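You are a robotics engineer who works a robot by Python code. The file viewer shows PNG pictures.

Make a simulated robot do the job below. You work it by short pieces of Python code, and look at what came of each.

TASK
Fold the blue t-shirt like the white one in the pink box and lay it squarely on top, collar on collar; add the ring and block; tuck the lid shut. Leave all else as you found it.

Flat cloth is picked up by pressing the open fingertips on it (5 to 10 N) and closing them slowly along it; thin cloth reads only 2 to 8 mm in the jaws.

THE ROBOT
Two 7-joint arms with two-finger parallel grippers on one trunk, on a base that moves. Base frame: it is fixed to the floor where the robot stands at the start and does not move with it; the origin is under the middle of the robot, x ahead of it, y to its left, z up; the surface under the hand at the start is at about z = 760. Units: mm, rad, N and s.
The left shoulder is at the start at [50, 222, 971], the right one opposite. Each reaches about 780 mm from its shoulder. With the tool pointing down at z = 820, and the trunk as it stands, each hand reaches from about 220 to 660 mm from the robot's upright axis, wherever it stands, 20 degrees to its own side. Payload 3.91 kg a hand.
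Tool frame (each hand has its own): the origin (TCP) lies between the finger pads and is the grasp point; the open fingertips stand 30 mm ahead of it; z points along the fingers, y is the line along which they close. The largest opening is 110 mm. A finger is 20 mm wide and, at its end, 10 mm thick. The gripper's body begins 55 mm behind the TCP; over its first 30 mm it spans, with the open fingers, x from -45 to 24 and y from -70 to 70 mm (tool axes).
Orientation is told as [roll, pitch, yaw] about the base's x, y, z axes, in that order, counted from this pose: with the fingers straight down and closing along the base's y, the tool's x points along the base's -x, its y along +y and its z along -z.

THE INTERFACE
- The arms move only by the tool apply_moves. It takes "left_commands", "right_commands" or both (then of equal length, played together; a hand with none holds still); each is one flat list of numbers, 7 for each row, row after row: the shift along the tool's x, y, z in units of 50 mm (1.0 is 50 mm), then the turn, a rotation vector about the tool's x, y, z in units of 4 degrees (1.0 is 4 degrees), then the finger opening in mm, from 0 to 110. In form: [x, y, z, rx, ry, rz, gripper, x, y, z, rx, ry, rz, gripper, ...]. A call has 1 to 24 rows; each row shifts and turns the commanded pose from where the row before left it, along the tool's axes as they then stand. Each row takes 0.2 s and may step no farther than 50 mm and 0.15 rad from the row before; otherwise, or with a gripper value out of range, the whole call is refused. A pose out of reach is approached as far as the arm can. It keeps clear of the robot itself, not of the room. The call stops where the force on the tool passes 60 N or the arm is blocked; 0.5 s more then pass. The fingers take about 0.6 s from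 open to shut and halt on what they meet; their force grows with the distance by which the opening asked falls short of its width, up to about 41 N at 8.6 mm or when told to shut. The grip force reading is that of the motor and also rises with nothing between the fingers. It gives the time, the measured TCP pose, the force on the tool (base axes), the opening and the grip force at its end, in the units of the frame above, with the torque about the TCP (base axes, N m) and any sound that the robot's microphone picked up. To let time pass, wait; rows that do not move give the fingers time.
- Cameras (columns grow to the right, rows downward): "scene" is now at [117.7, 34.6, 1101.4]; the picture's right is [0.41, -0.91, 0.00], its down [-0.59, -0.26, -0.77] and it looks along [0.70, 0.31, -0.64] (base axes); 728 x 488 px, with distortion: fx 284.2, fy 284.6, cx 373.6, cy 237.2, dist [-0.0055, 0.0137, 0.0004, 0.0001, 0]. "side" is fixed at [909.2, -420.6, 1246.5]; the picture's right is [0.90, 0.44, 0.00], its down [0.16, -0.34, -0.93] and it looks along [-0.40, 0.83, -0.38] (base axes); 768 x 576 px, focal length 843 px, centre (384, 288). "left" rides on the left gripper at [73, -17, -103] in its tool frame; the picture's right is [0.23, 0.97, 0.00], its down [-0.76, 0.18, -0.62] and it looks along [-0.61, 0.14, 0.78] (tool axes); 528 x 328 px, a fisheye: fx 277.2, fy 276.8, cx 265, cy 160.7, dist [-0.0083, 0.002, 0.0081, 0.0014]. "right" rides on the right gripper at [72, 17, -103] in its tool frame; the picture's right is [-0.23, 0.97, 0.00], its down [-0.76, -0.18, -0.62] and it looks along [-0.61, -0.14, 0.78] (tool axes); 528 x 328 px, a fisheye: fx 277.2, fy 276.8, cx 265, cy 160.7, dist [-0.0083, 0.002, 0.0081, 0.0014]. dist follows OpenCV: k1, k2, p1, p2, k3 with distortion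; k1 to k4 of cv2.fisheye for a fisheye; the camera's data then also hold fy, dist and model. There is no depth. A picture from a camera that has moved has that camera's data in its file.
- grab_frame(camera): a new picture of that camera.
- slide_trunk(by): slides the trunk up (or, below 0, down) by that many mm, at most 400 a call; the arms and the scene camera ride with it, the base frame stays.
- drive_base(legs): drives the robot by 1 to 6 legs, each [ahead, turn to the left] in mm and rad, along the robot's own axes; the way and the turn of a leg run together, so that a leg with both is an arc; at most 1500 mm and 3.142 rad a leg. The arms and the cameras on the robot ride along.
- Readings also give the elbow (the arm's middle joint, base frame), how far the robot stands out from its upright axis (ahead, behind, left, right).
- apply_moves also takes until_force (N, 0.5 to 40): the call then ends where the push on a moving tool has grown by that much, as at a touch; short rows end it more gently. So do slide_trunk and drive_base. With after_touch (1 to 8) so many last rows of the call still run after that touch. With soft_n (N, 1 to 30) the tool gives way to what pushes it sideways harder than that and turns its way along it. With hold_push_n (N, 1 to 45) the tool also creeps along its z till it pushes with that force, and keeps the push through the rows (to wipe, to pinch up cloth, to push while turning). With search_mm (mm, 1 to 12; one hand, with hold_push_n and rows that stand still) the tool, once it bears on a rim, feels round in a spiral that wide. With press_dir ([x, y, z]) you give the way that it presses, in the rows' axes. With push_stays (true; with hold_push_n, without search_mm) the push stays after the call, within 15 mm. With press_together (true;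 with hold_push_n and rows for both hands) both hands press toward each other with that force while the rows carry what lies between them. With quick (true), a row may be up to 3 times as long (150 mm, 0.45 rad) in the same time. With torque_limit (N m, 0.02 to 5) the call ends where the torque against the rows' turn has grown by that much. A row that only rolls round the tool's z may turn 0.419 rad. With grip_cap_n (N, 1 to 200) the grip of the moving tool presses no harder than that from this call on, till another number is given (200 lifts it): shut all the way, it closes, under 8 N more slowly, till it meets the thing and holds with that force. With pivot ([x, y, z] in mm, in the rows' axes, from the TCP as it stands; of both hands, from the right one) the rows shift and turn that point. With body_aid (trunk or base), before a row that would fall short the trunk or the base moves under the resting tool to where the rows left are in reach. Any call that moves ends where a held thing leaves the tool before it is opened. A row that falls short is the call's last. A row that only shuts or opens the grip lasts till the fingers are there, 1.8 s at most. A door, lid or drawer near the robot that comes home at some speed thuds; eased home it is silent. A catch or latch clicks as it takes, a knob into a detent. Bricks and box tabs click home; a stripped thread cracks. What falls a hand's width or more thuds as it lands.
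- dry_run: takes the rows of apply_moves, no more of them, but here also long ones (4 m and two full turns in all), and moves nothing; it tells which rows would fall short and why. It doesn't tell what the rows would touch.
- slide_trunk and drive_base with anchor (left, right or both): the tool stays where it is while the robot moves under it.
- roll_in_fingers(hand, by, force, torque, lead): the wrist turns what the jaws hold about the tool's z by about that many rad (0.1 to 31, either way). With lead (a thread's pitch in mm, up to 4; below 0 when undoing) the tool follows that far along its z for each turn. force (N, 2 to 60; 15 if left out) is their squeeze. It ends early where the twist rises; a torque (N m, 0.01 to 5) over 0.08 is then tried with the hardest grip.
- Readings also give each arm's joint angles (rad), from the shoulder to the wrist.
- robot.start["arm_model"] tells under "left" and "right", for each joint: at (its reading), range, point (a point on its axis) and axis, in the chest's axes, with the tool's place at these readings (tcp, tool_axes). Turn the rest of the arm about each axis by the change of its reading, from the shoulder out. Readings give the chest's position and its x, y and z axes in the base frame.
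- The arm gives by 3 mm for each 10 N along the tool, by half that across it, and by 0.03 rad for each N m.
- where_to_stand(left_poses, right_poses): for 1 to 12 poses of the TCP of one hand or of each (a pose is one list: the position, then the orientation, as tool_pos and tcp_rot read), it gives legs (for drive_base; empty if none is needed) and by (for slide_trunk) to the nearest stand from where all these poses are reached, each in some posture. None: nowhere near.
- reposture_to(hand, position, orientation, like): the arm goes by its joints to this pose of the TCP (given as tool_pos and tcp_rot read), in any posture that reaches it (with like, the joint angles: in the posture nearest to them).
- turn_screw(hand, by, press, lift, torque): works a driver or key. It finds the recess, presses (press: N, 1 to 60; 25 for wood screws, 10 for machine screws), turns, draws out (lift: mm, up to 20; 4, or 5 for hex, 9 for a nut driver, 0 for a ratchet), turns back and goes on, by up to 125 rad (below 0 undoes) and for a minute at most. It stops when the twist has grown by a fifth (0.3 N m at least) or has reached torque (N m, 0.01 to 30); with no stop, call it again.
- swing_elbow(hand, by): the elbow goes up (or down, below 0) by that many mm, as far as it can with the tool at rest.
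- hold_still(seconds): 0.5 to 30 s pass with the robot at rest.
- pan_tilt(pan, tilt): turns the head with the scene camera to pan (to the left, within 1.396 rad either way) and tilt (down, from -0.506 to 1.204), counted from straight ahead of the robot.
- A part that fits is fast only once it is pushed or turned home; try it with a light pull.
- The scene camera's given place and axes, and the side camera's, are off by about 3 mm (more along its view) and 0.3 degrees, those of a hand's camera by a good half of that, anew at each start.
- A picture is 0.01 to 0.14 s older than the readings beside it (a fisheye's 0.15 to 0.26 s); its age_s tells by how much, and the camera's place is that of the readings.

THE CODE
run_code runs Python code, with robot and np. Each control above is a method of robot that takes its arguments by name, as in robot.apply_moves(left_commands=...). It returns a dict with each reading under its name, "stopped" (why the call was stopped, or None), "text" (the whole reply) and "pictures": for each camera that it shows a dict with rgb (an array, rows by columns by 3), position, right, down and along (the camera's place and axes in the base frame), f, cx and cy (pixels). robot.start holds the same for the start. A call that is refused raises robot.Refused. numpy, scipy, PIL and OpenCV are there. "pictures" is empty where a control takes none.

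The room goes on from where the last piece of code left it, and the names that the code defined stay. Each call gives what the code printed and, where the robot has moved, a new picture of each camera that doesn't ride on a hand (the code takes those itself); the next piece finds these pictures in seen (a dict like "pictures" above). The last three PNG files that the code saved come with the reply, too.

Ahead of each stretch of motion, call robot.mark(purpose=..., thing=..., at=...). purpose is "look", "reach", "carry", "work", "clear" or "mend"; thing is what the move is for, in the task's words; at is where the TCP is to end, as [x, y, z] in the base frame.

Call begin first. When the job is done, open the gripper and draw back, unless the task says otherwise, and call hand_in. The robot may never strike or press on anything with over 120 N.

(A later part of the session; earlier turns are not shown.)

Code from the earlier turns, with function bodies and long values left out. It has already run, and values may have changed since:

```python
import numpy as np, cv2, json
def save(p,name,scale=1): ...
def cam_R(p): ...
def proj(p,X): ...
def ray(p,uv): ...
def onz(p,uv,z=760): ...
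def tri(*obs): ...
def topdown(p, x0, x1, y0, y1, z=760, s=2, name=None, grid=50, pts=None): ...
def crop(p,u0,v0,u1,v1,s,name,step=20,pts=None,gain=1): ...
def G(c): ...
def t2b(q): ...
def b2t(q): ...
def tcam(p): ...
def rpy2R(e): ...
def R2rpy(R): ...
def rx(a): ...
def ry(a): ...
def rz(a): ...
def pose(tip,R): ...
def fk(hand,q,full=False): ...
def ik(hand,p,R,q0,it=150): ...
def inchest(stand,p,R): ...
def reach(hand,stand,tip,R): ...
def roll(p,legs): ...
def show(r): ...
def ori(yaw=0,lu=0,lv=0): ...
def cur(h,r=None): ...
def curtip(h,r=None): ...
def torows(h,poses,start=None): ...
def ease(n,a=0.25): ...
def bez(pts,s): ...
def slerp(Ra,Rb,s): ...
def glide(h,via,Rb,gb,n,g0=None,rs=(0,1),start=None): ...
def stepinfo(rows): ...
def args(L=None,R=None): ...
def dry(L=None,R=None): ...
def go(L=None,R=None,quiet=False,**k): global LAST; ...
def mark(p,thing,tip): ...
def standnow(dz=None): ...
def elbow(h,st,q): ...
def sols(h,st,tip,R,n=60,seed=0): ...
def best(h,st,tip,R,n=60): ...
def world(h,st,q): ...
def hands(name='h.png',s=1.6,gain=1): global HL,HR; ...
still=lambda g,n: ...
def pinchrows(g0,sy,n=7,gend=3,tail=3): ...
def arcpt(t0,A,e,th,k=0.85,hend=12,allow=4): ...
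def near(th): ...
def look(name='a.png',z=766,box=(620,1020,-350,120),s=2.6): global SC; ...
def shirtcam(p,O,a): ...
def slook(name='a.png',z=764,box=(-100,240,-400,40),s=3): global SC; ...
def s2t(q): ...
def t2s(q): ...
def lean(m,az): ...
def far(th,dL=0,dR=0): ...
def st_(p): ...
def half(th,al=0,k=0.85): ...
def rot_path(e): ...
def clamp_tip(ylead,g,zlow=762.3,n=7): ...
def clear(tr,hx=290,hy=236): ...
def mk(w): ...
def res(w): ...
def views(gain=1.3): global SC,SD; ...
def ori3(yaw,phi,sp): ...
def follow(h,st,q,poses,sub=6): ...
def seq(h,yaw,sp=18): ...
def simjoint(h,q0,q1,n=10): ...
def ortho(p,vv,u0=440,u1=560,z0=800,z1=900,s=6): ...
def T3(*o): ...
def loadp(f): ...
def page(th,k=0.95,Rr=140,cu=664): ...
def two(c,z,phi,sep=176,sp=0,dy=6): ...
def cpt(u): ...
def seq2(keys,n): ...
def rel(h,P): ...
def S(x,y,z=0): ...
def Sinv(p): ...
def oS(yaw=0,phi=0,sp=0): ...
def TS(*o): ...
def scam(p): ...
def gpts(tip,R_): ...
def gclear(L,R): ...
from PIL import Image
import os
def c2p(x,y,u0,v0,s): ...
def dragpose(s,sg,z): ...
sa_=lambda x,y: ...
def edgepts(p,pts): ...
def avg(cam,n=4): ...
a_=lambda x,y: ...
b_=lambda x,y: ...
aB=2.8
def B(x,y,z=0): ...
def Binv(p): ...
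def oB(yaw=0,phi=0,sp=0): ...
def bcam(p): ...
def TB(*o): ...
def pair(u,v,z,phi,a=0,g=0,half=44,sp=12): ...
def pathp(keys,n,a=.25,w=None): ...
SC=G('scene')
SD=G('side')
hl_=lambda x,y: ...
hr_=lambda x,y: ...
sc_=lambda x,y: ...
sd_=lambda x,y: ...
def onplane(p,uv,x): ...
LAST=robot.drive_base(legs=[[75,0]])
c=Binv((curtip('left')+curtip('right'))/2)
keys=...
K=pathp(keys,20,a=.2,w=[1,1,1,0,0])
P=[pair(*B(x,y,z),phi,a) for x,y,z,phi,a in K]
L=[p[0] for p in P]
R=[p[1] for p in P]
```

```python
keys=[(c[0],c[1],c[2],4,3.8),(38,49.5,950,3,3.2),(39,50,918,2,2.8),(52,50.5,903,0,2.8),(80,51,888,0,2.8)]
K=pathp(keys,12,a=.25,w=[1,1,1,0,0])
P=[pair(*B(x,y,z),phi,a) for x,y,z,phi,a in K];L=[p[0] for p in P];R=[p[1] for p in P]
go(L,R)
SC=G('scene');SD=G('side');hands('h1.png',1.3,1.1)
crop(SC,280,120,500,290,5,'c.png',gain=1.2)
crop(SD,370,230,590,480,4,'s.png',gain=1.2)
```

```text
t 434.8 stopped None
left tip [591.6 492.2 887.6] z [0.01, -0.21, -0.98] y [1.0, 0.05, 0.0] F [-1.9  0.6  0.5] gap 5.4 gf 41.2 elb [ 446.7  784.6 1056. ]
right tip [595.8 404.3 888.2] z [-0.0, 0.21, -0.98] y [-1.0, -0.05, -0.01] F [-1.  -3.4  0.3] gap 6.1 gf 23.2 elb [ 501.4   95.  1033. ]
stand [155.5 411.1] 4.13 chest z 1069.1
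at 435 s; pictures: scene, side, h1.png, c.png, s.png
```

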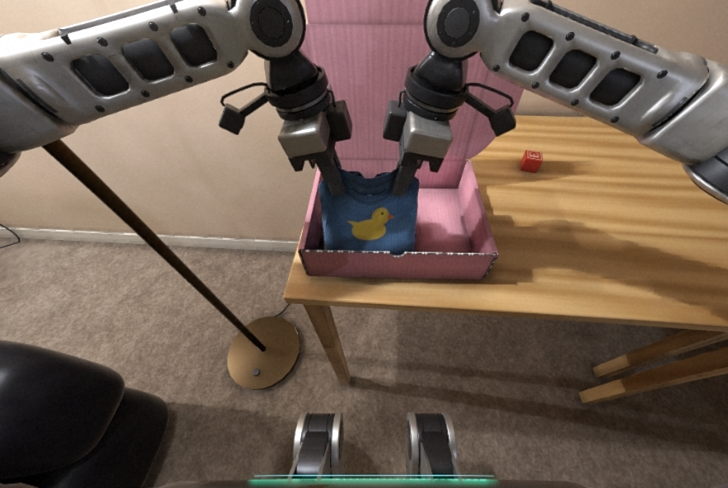

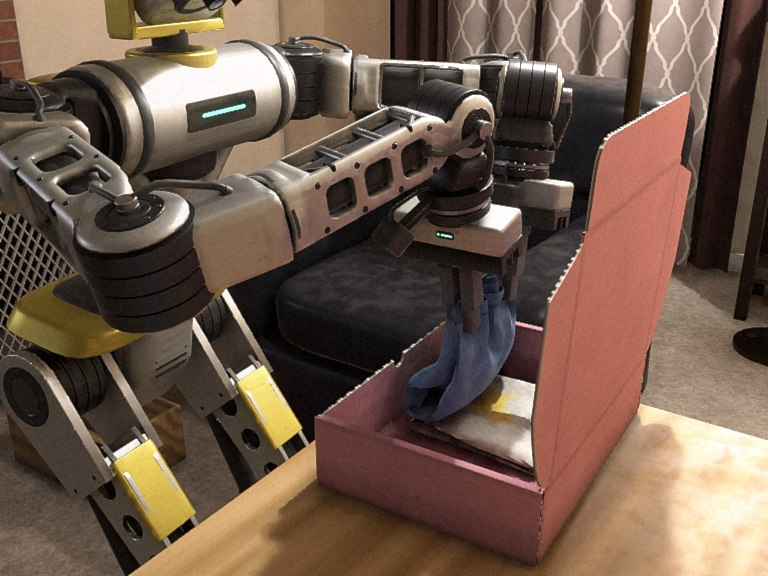

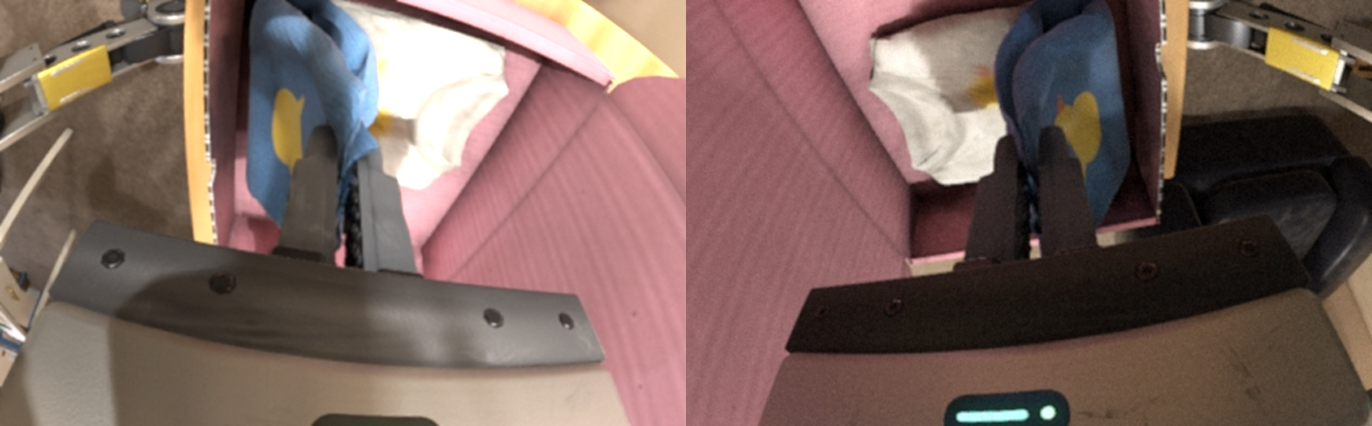

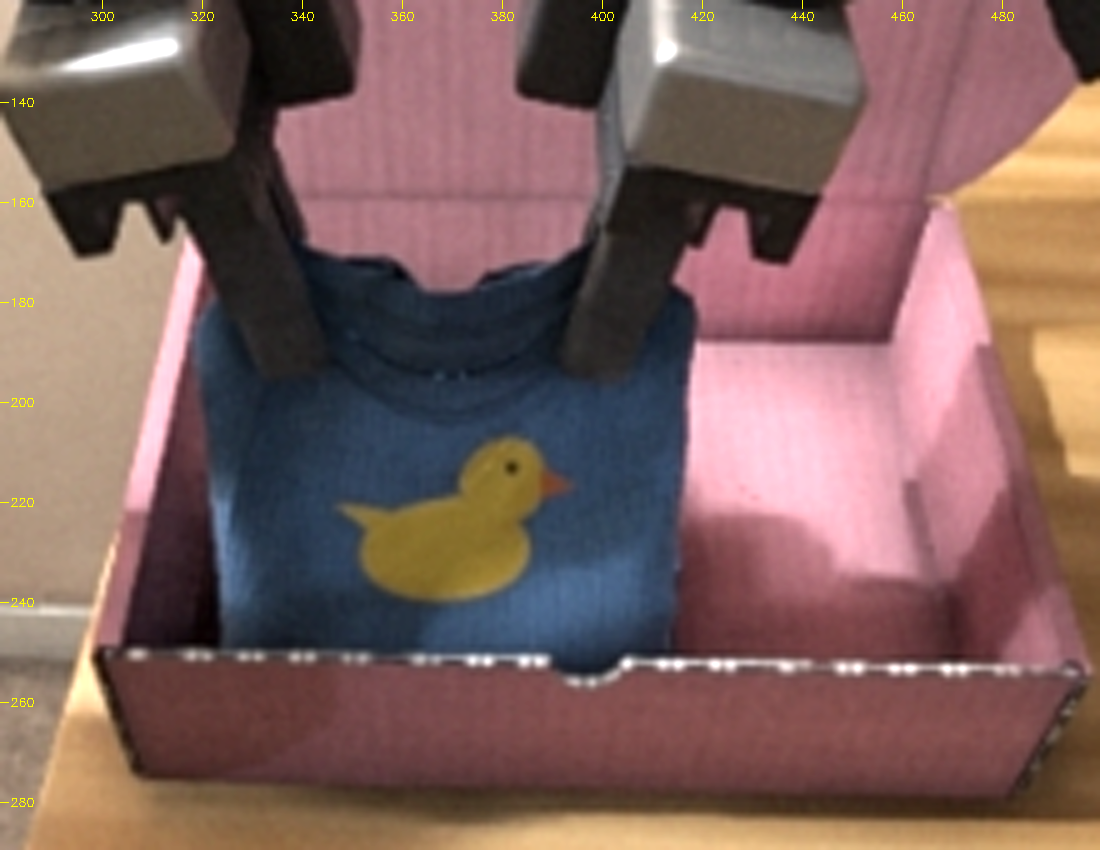

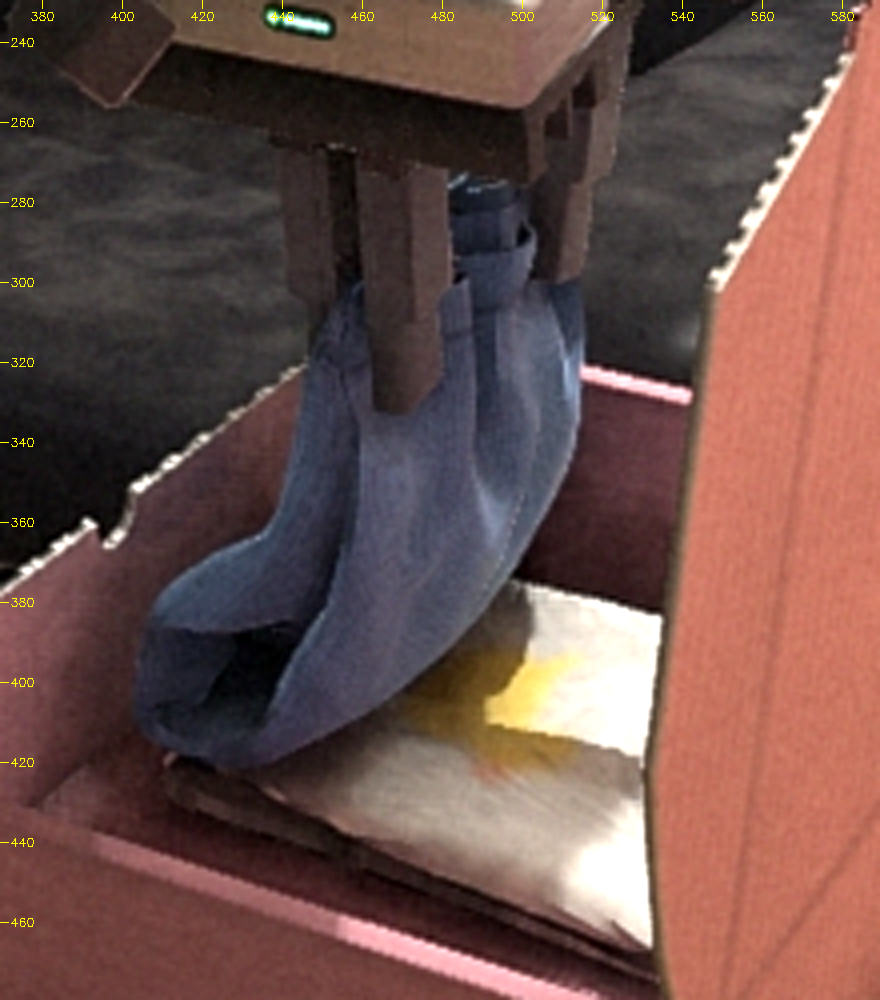

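```python
keys=[(80,51,888,0,2.8),(106,51,869,1,2.8),(126,51,848,3,2.8),(138,51,830,5,2.8),(142,51,820,6,2.8)]
K=pathp(keys,11,a=.25,w=[1,1,1,0,0])
P=[pair(*B(x,y,z),phi,a) for x,y,z,phi,a in K];L=[p[0] for p in P];R=[p[1] for p in P]
go(L,R)
SC=G('scene');SD=G('side');hands('h1.png',1.3,1.1)
crop(SC,280,120,500,290,5,'c.png',gain=1.2)
crop(SD,370,270,590,500,4.3,'s.png',gain=1.4)
```

```text
t 438.0 stopped None
left tip [653.5 495.8 820.8] z [0.11, -0.2, -0.97] y [0.99, 0.05, 0.1] F [-1.7  0.4  1.3] gap 5.4 gf 41.3 elb [ 453.2  768.4 1028. ]
right tip [658.3 407.7 820.1] z [0.09, 0.21, -0.97] y [-0.99, -0.04, -0.1] F [-1.2 -2.   3.5] gap 6.1 gf 23.3 elb [ 501.3  109.2 1005. ]
stand [155.5 411.1] 4.13 chest z 1069.6
at 440 s; pictures: scene, side, h1.png, c.png, s.png
```

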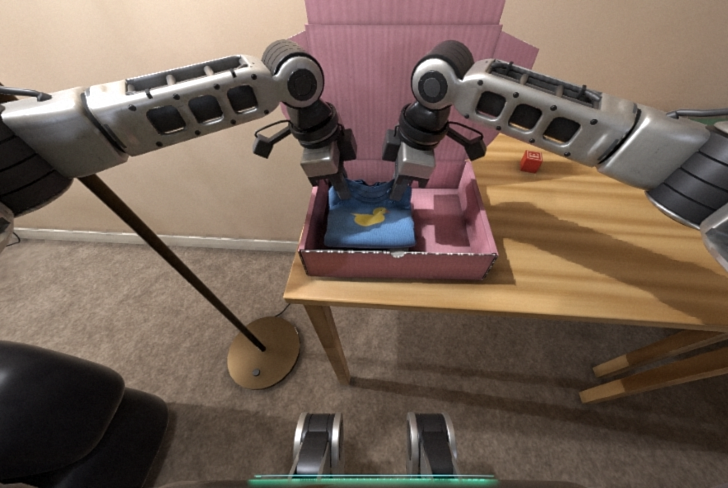

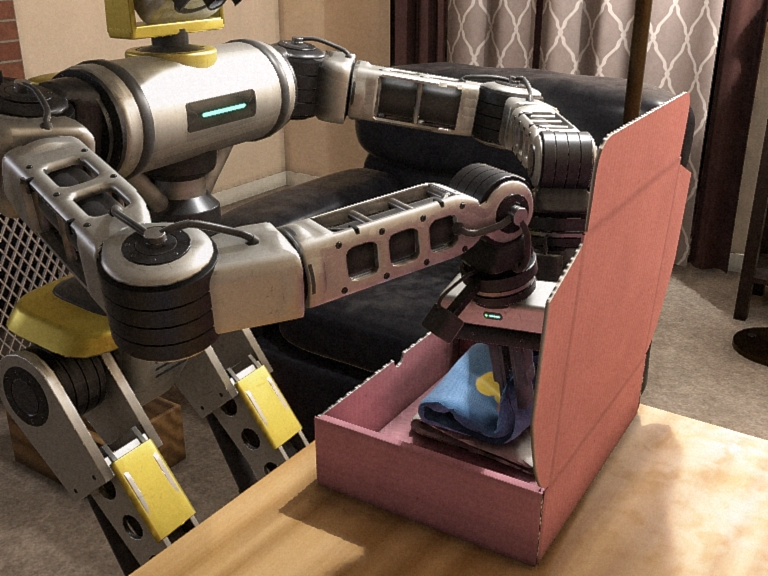

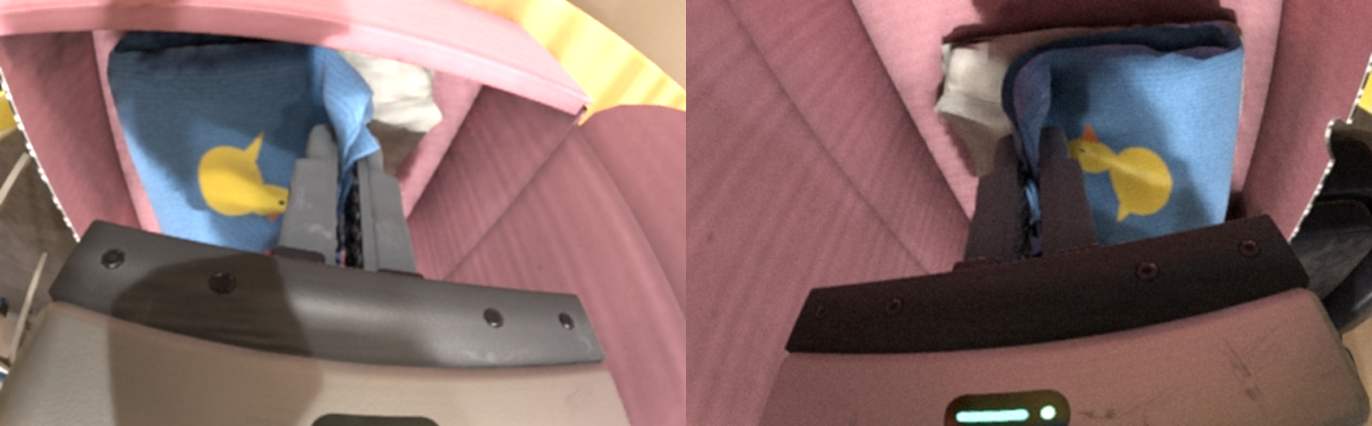

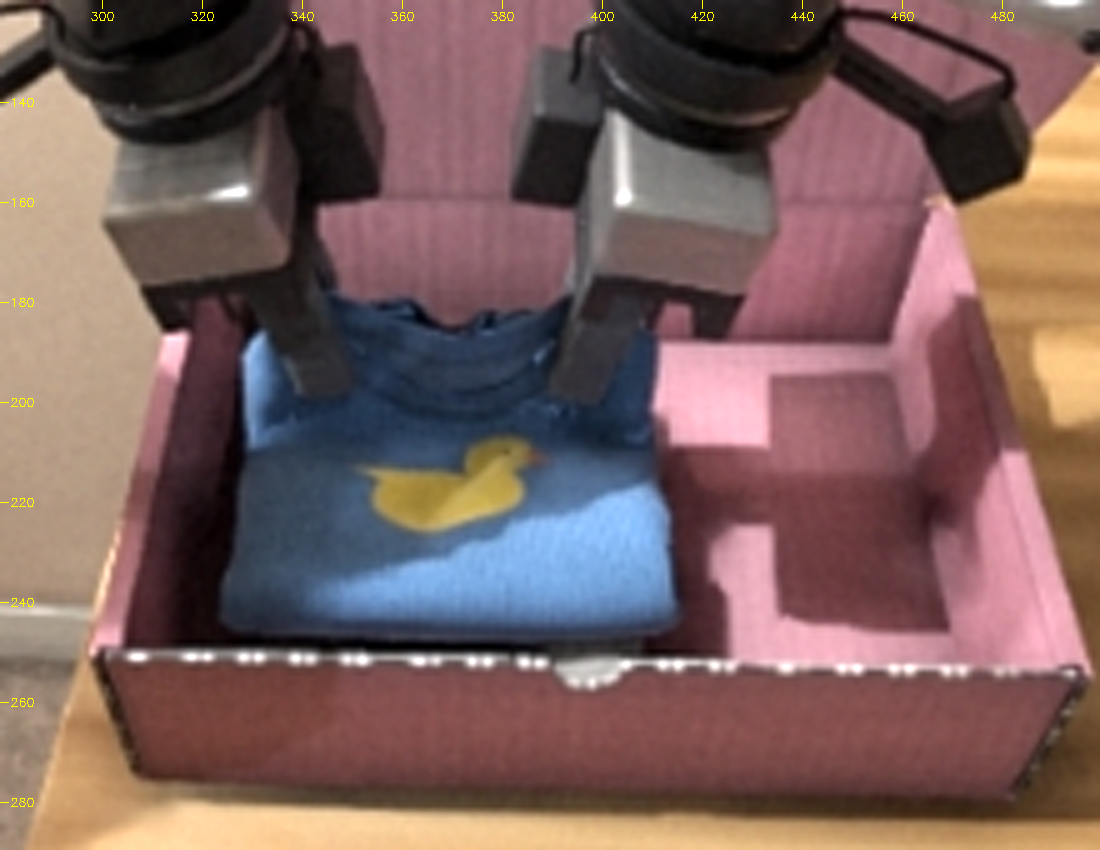

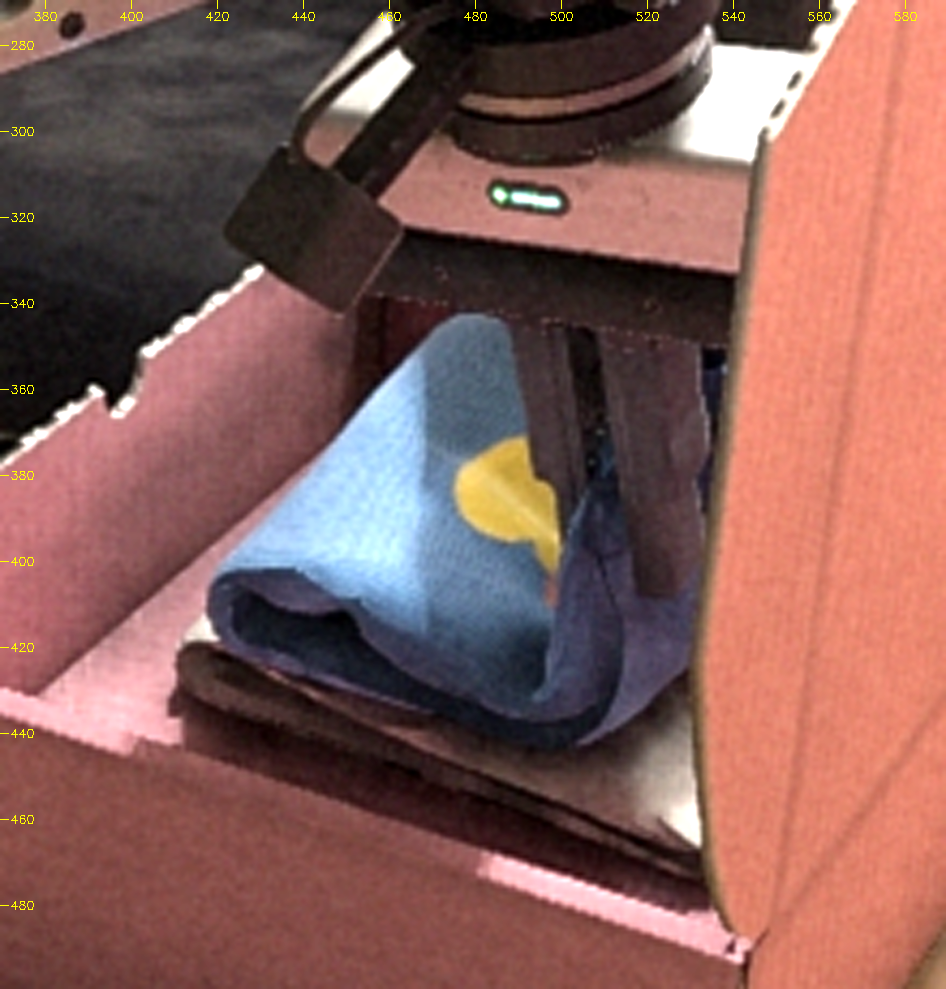

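```python
sc_=lambda x,y:(SC,c2p(x,y,280,120,5)); sd_=lambda x,y:(SD,c2p(x,y,370,270,4.3))
hL=lambda x,y:(HL,c2p(x,y,0,0,1.3)); hR=lambda x,y:(HR,c2p(x-686,y,0,0,1.3))
print('tail',TB(sc_(355,467),hL(263,131),hR(1119,221)))
print('beak',TB(sc_(553,458),hL(272,221),hR(1091,125)))
a=topdown(bcam(HL),-10,240,-60,160,z=803,s=3,grid=20);b=topdown(bcam(HR),-10,240,-60,160,z=803,s=3,grid=20)
Image.fromarray(np.clip(np.hstack([a,b])*1.25,0,255).astype(np.uint8)).save('td.png')
q=bcam(SD)
def ony(p,uv,y):
    q=bcam(p);d=ray(q,[uv])[0];t=(y-q['position'][1])/d[1];return np.round(q['position']+t*d,1)
for n,xy in dict(fold=(207,605),top=(270,570),bottom=(400,700),bend=(540,745),inner=(535,700),wfold=(176,670)).items(): print(n,ony(SD,c2p(*xy,370,270,4.3),-22))
```

```text
tail (array([107.6,  86.2, 805.8]), [2.8, 2.3, 0.9])
beak (array([116.7,  13.7, 802.6]), [2.6, 2.1, 0.8])
fold [ 39.7 -22.  794.8]
top [ 56.7 -22.  809.7]
bottom [ 92.4 -22.  785.2]
bend [128.6 -22.  784.9]
inner [126.7 -22.  796.4]
wfold [ 31.3 -22.  773.8]
at 440 s; pictures: td.png
```

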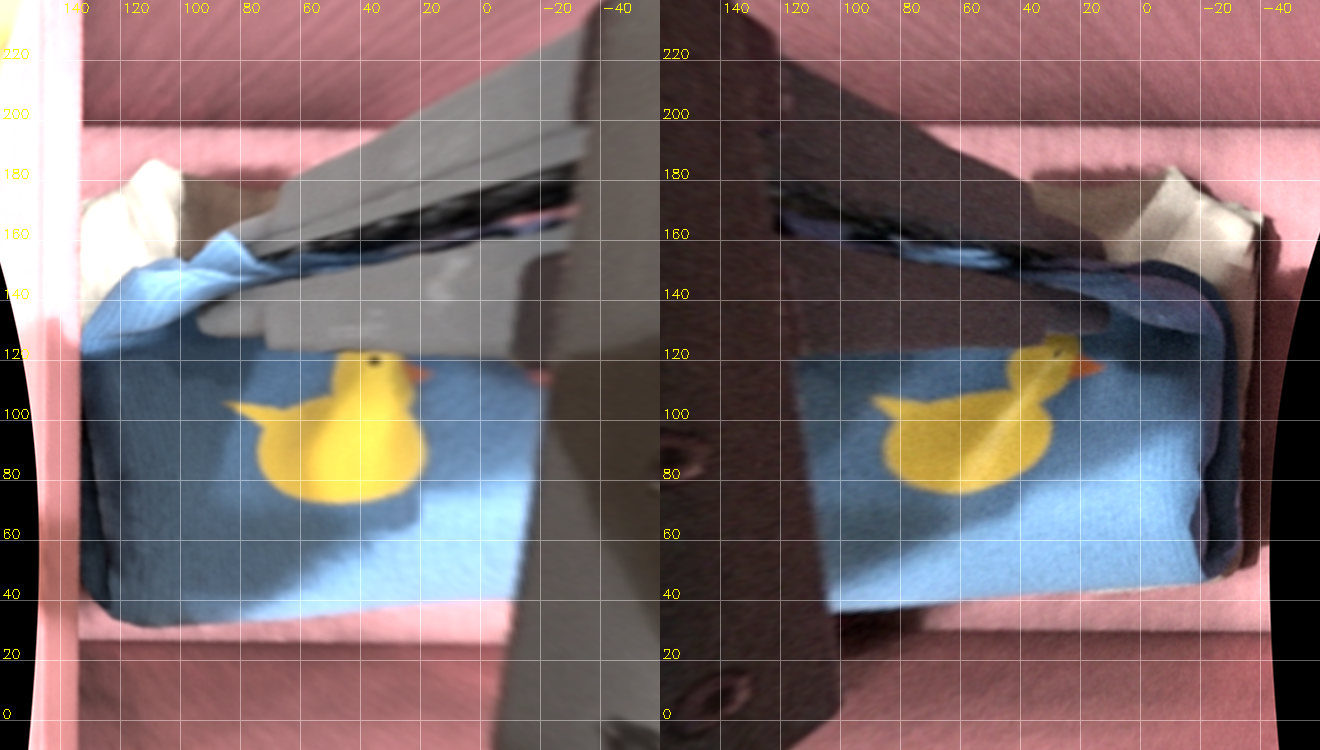

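```python
rows=[(146,820,6,14),(152,821,7.5,26),(158,825,10,38),(165,834,13,48),(171,845,15.5,50),(175,856,17.5,50),(175,868,18,50),(173,876,18,50)]
P=[pair(*B(x,52,z),phi,aB,g) for x,z,phi,g in rows];L=[p[0] for p in P];R=[p[1] for p in P]
for l,r in zip(L,R):
    pts=np.array([Binv(b2t(q)) for q in np.vstack([gpts(l[0],l[1]),gpts(r[0],r[1])])]);print(round((222+(pts[:,2]-838)*.05-pts[:,0]).min()),end=' ')
dry(L,R)
mark('clear','blue t-shirt',L[-1][0])
go(L,R)
SC=G('scene');SD=G('side');hands('h1.png',1.3,1.1)
crop(SC,280,120,500,290,5,'c.png',gain=1.2)
crop(SD,370,270,590,500,4.3,'s.png',gain=1.4)
```

```text
18 14 12 11 9 9 11 13 {'left_commands': (np.float64(11.9), np.float64(0.052)), 'right_commands': (np.float64(11.9), np.float64(0.052))}
every row is in reach
t 445.9 stopped None
left tip [684.6 497.4 875.7] z [0.31, -0.2, -0.93] y [0.95, 0.05, 0.31] F [-1.2 -0.3  0.7] gap 48.5 gf 0.0 elb [ 452.   776.3 1054. ]
right tip [689.1 409.8 875.7] z [0.29, 0.23, -0.93] y [-0.95, -0.05, -0.31] F [-2.  -1.8 -0.1] gap 51.2 gf 0.1 elb [ 503.3  102.4 1033. ]
stand [155.5 411.1] 4.13 chest z 1069.6
at 446 s; pictures: scene, side, h1.png, c.png, s.png
```

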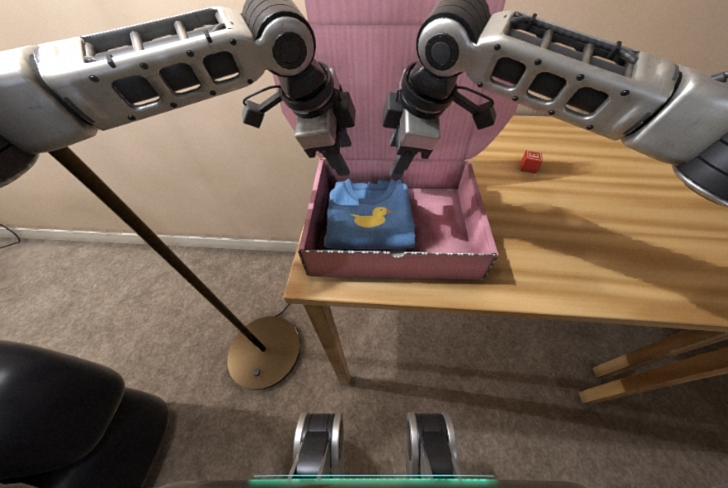

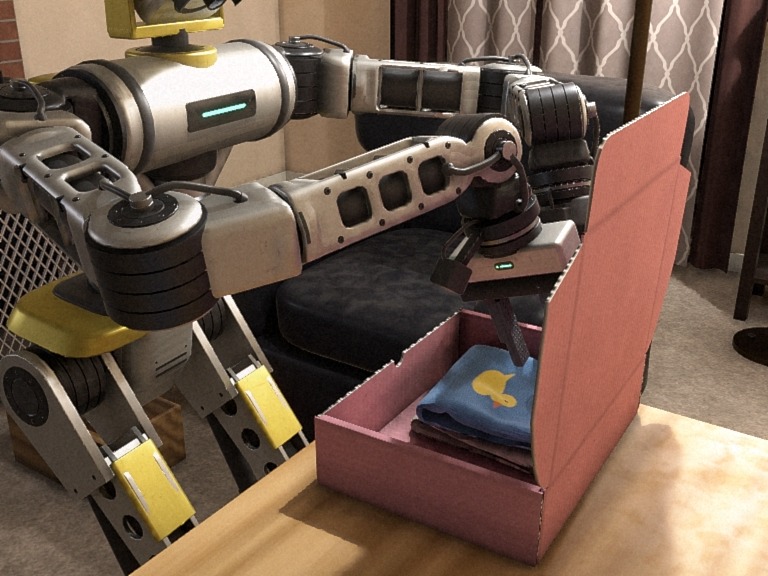

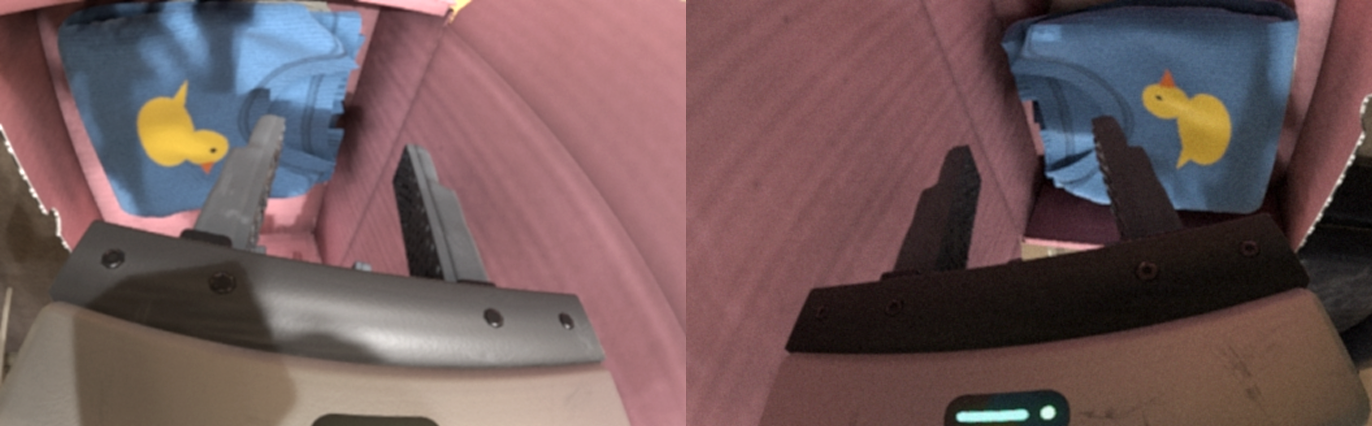

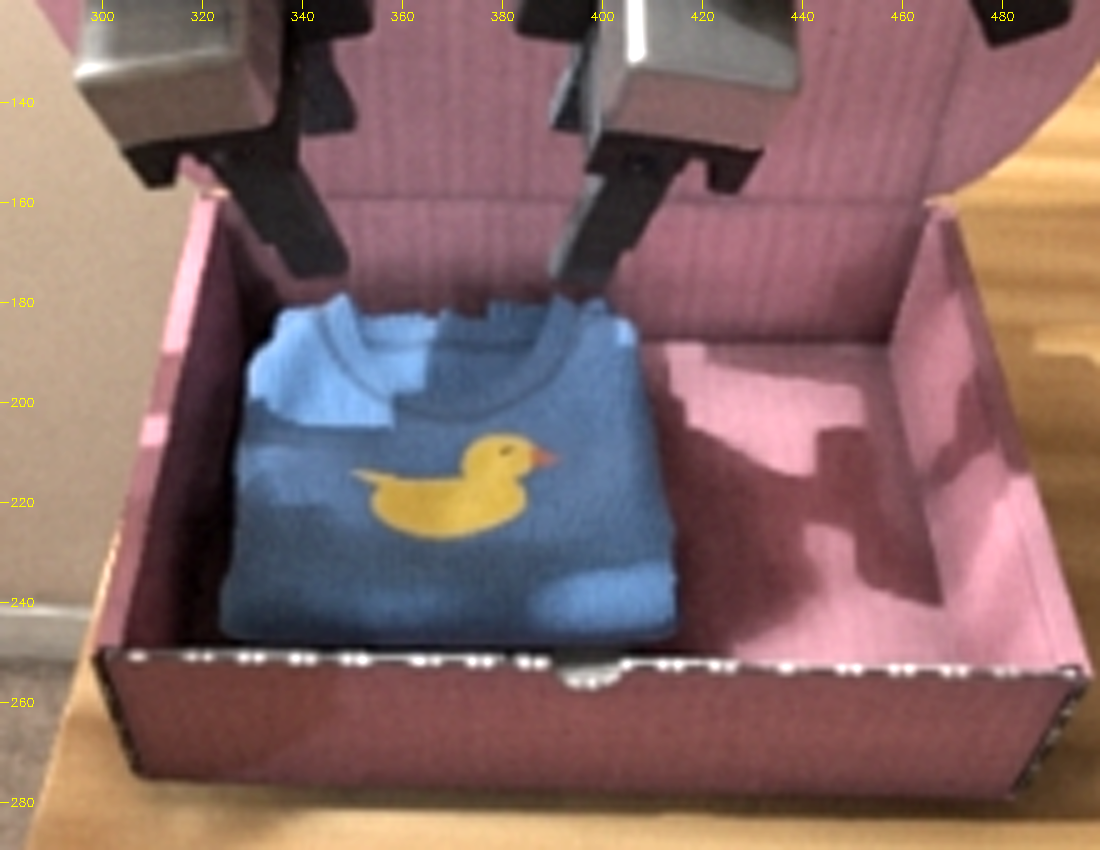

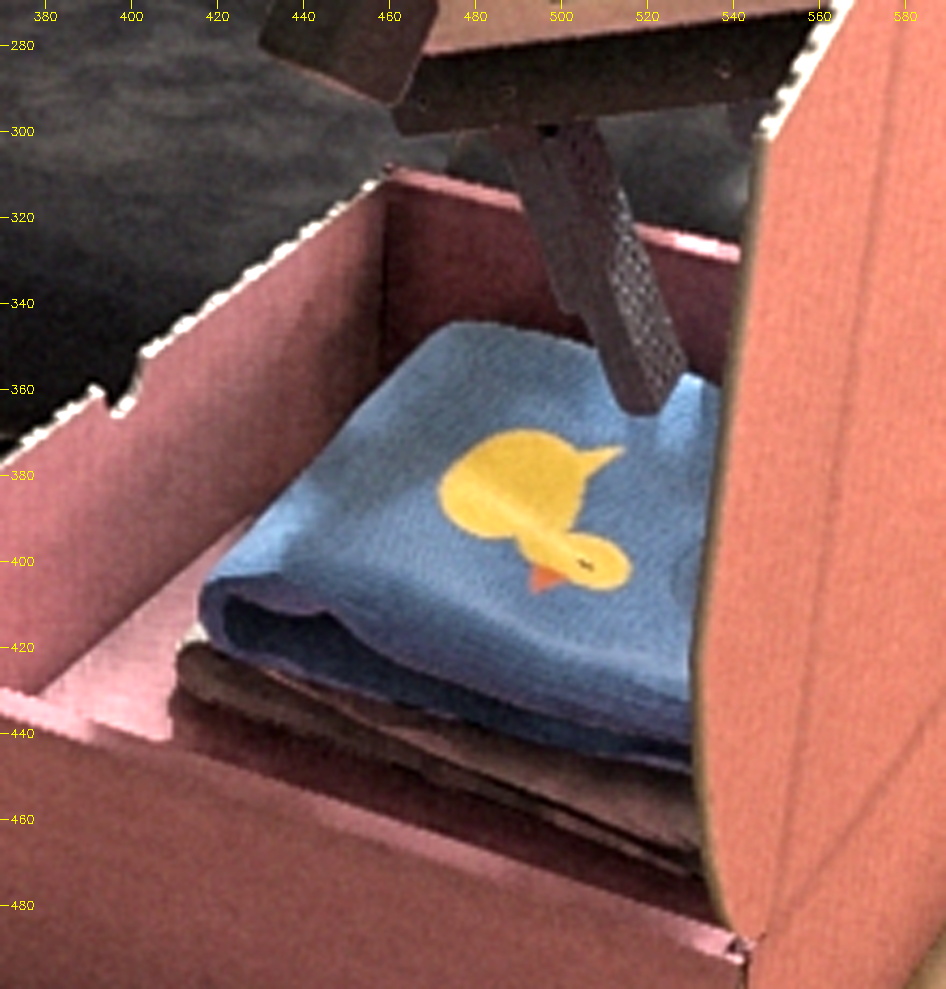

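```python
crop(HL,30,0,300,190,4.6,'hl.png',gain=1.25)
crop(HR,220,0,490,190,4.6,'hr.png',gain=1.6)
a=topdown(bcam(HL),-10,240,-60,160,z=803,s=3,grid=20);b=topdown(bcam(HR),-10,240,-60,160,z=803,s=3,grid=20)
Image.fromarray(np.clip(np.hstack([a,b])*1.35,0,255).astype(np.uint8)).save('td.png')
```

```text
at 446 s; pictures: hl.png, hr.png, td.png
```

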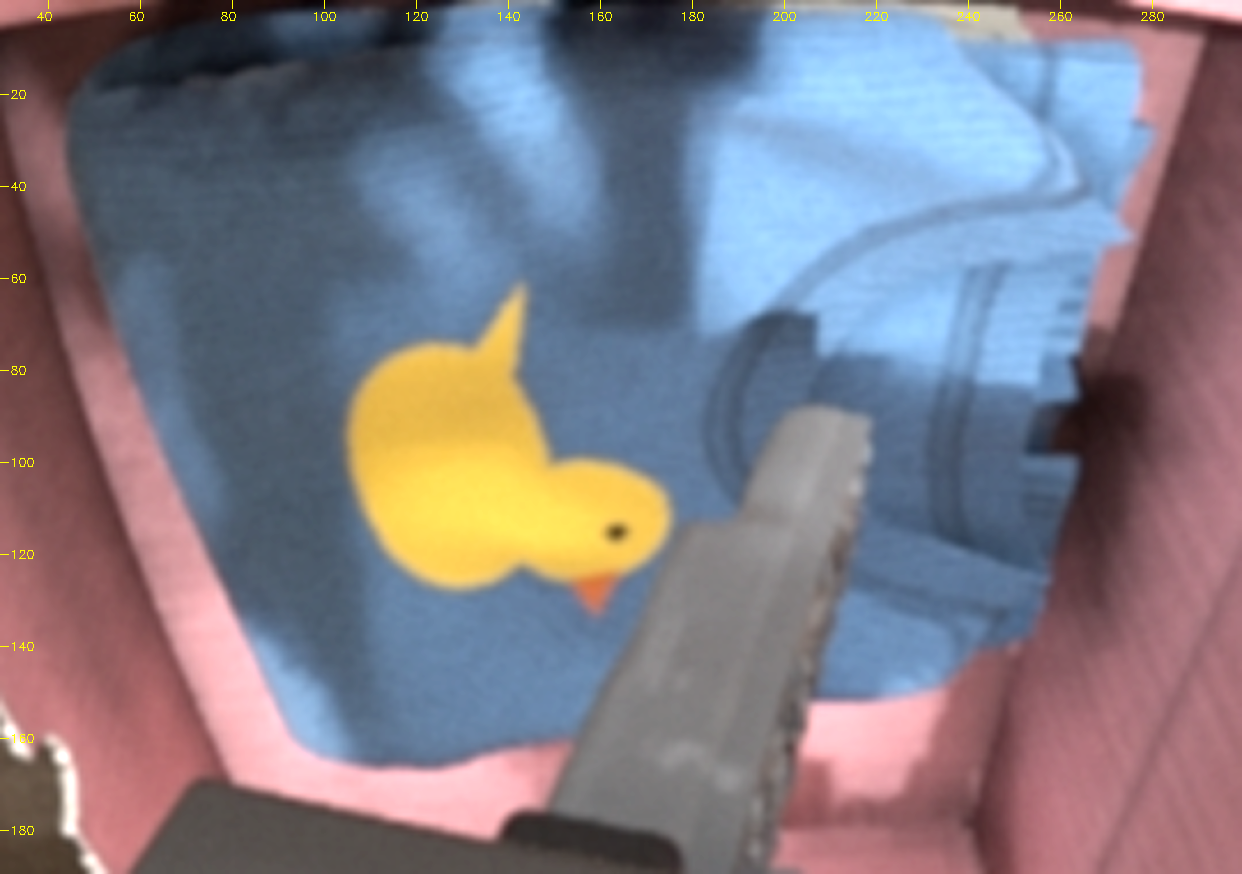

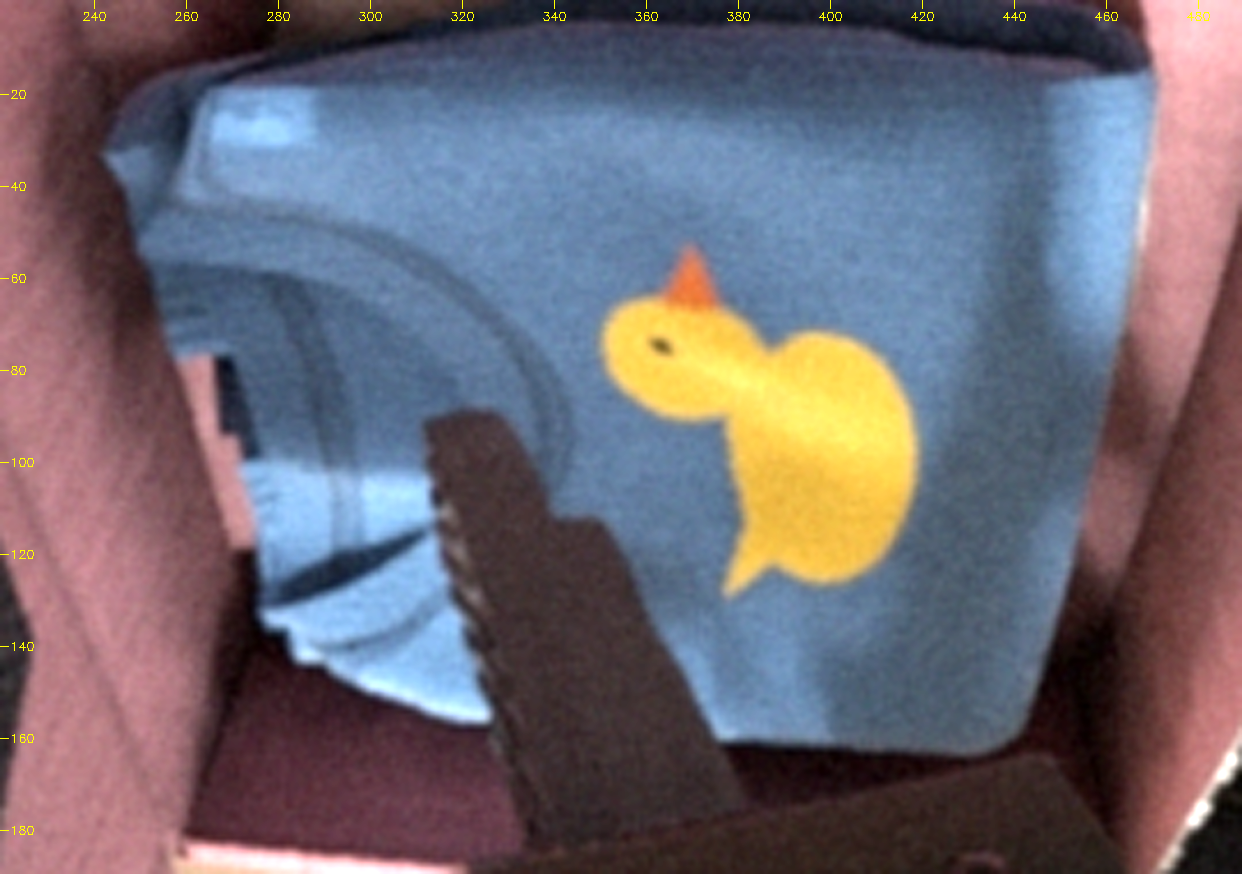

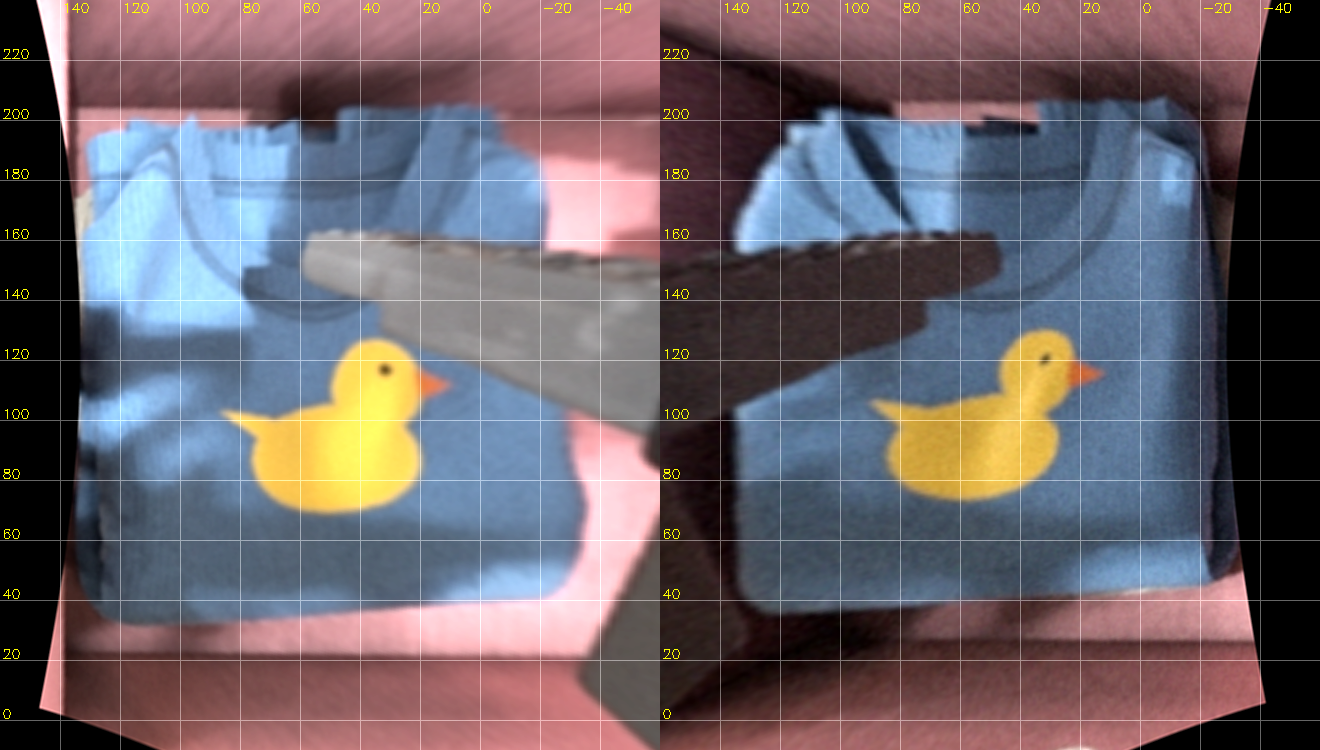

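```python
def planeview(p,O,a,b,a0,a1,b0,b1,s=2,grid=20,gain=1):
    # picture: right = -a (a = left), up = +b ; O,a,b in box frame
    q=bcam(p);As=np.arange(a1,a0,-1/s);Bs=np.arange(b1,b0,-1/s);BB,AA=np.meshgrid(Bs,As,indexing='ij')
    P=np.array(O,float)+AA.reshape(-1,1)*np.array(a,float)+BB.reshape(-1,1)*np.array(b,float)
    uv=proj(q,P).reshape(AA.shape+(2,)).astype(np.float32);im=cv2.remap(p['rgb'],uv[...,0],uv[...,1],cv2.INTER_CUBIC)
    im=np.ascontiguousarray(np.clip(im*float(gain),0,255).astype(np.uint8));ov=im.copy()
    for t in range(int(np.ceil(b0/grid))*grid,int(b1),grid): r=int((b1-t)*s);cv2.line(ov,(0,r),(im.shape[1],r),(255,255,255),1)
    for t in range(int(np.ceil(a0/grid))*grid,int(a1),grid): c=int((a1-t)*s);cv2.line(ov,(c,0),(c,im.shape[0]),(255,255,255),1)
    im=cv2.addWeighted(ov,.25,im,.75,0)
    for t in range(int(np.ceil(b0/grid))*grid,int(b1),grid): cv2.putText(im,str(t),(2,int((b1-t)*s)-2),0,.4,(255,255,0),1)
    for t in range(int(np.ceil(a0/grid))*grid,int(a1),grid): cv2.putText(im,str(t),(int((a1-t)*s)+2,12),0,.4,(255,255,0),1)
    return im
al=np.radians(93.4);eb=(-np.cos(al),0,np.sin(al))
Image.fromarray(planeview(SC,(222,0,838),(0,1,0),eb,-230,230,-30,310,s=2.9,gain=1.3)).save('lid1.png')
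Image.fromarray(planeview(SD,(225,0,838),(0,1,0),eb,-230,230,-30,310,s=2.9,gain=1.1)).save('lid2.png')
print(sorted(os.listdir('pics'))[-12:])
```

```text
['637_scene.json', '637_scene.png', '638_side.json', '638_side.png', '639_left.json', '639_left.png', '640_right.json', '640_right.png', '641_scene.json', '641_scene.png', '641_side.json', '641_side.png']
at 446 s; pictures: lid1.png, lid2.png
```

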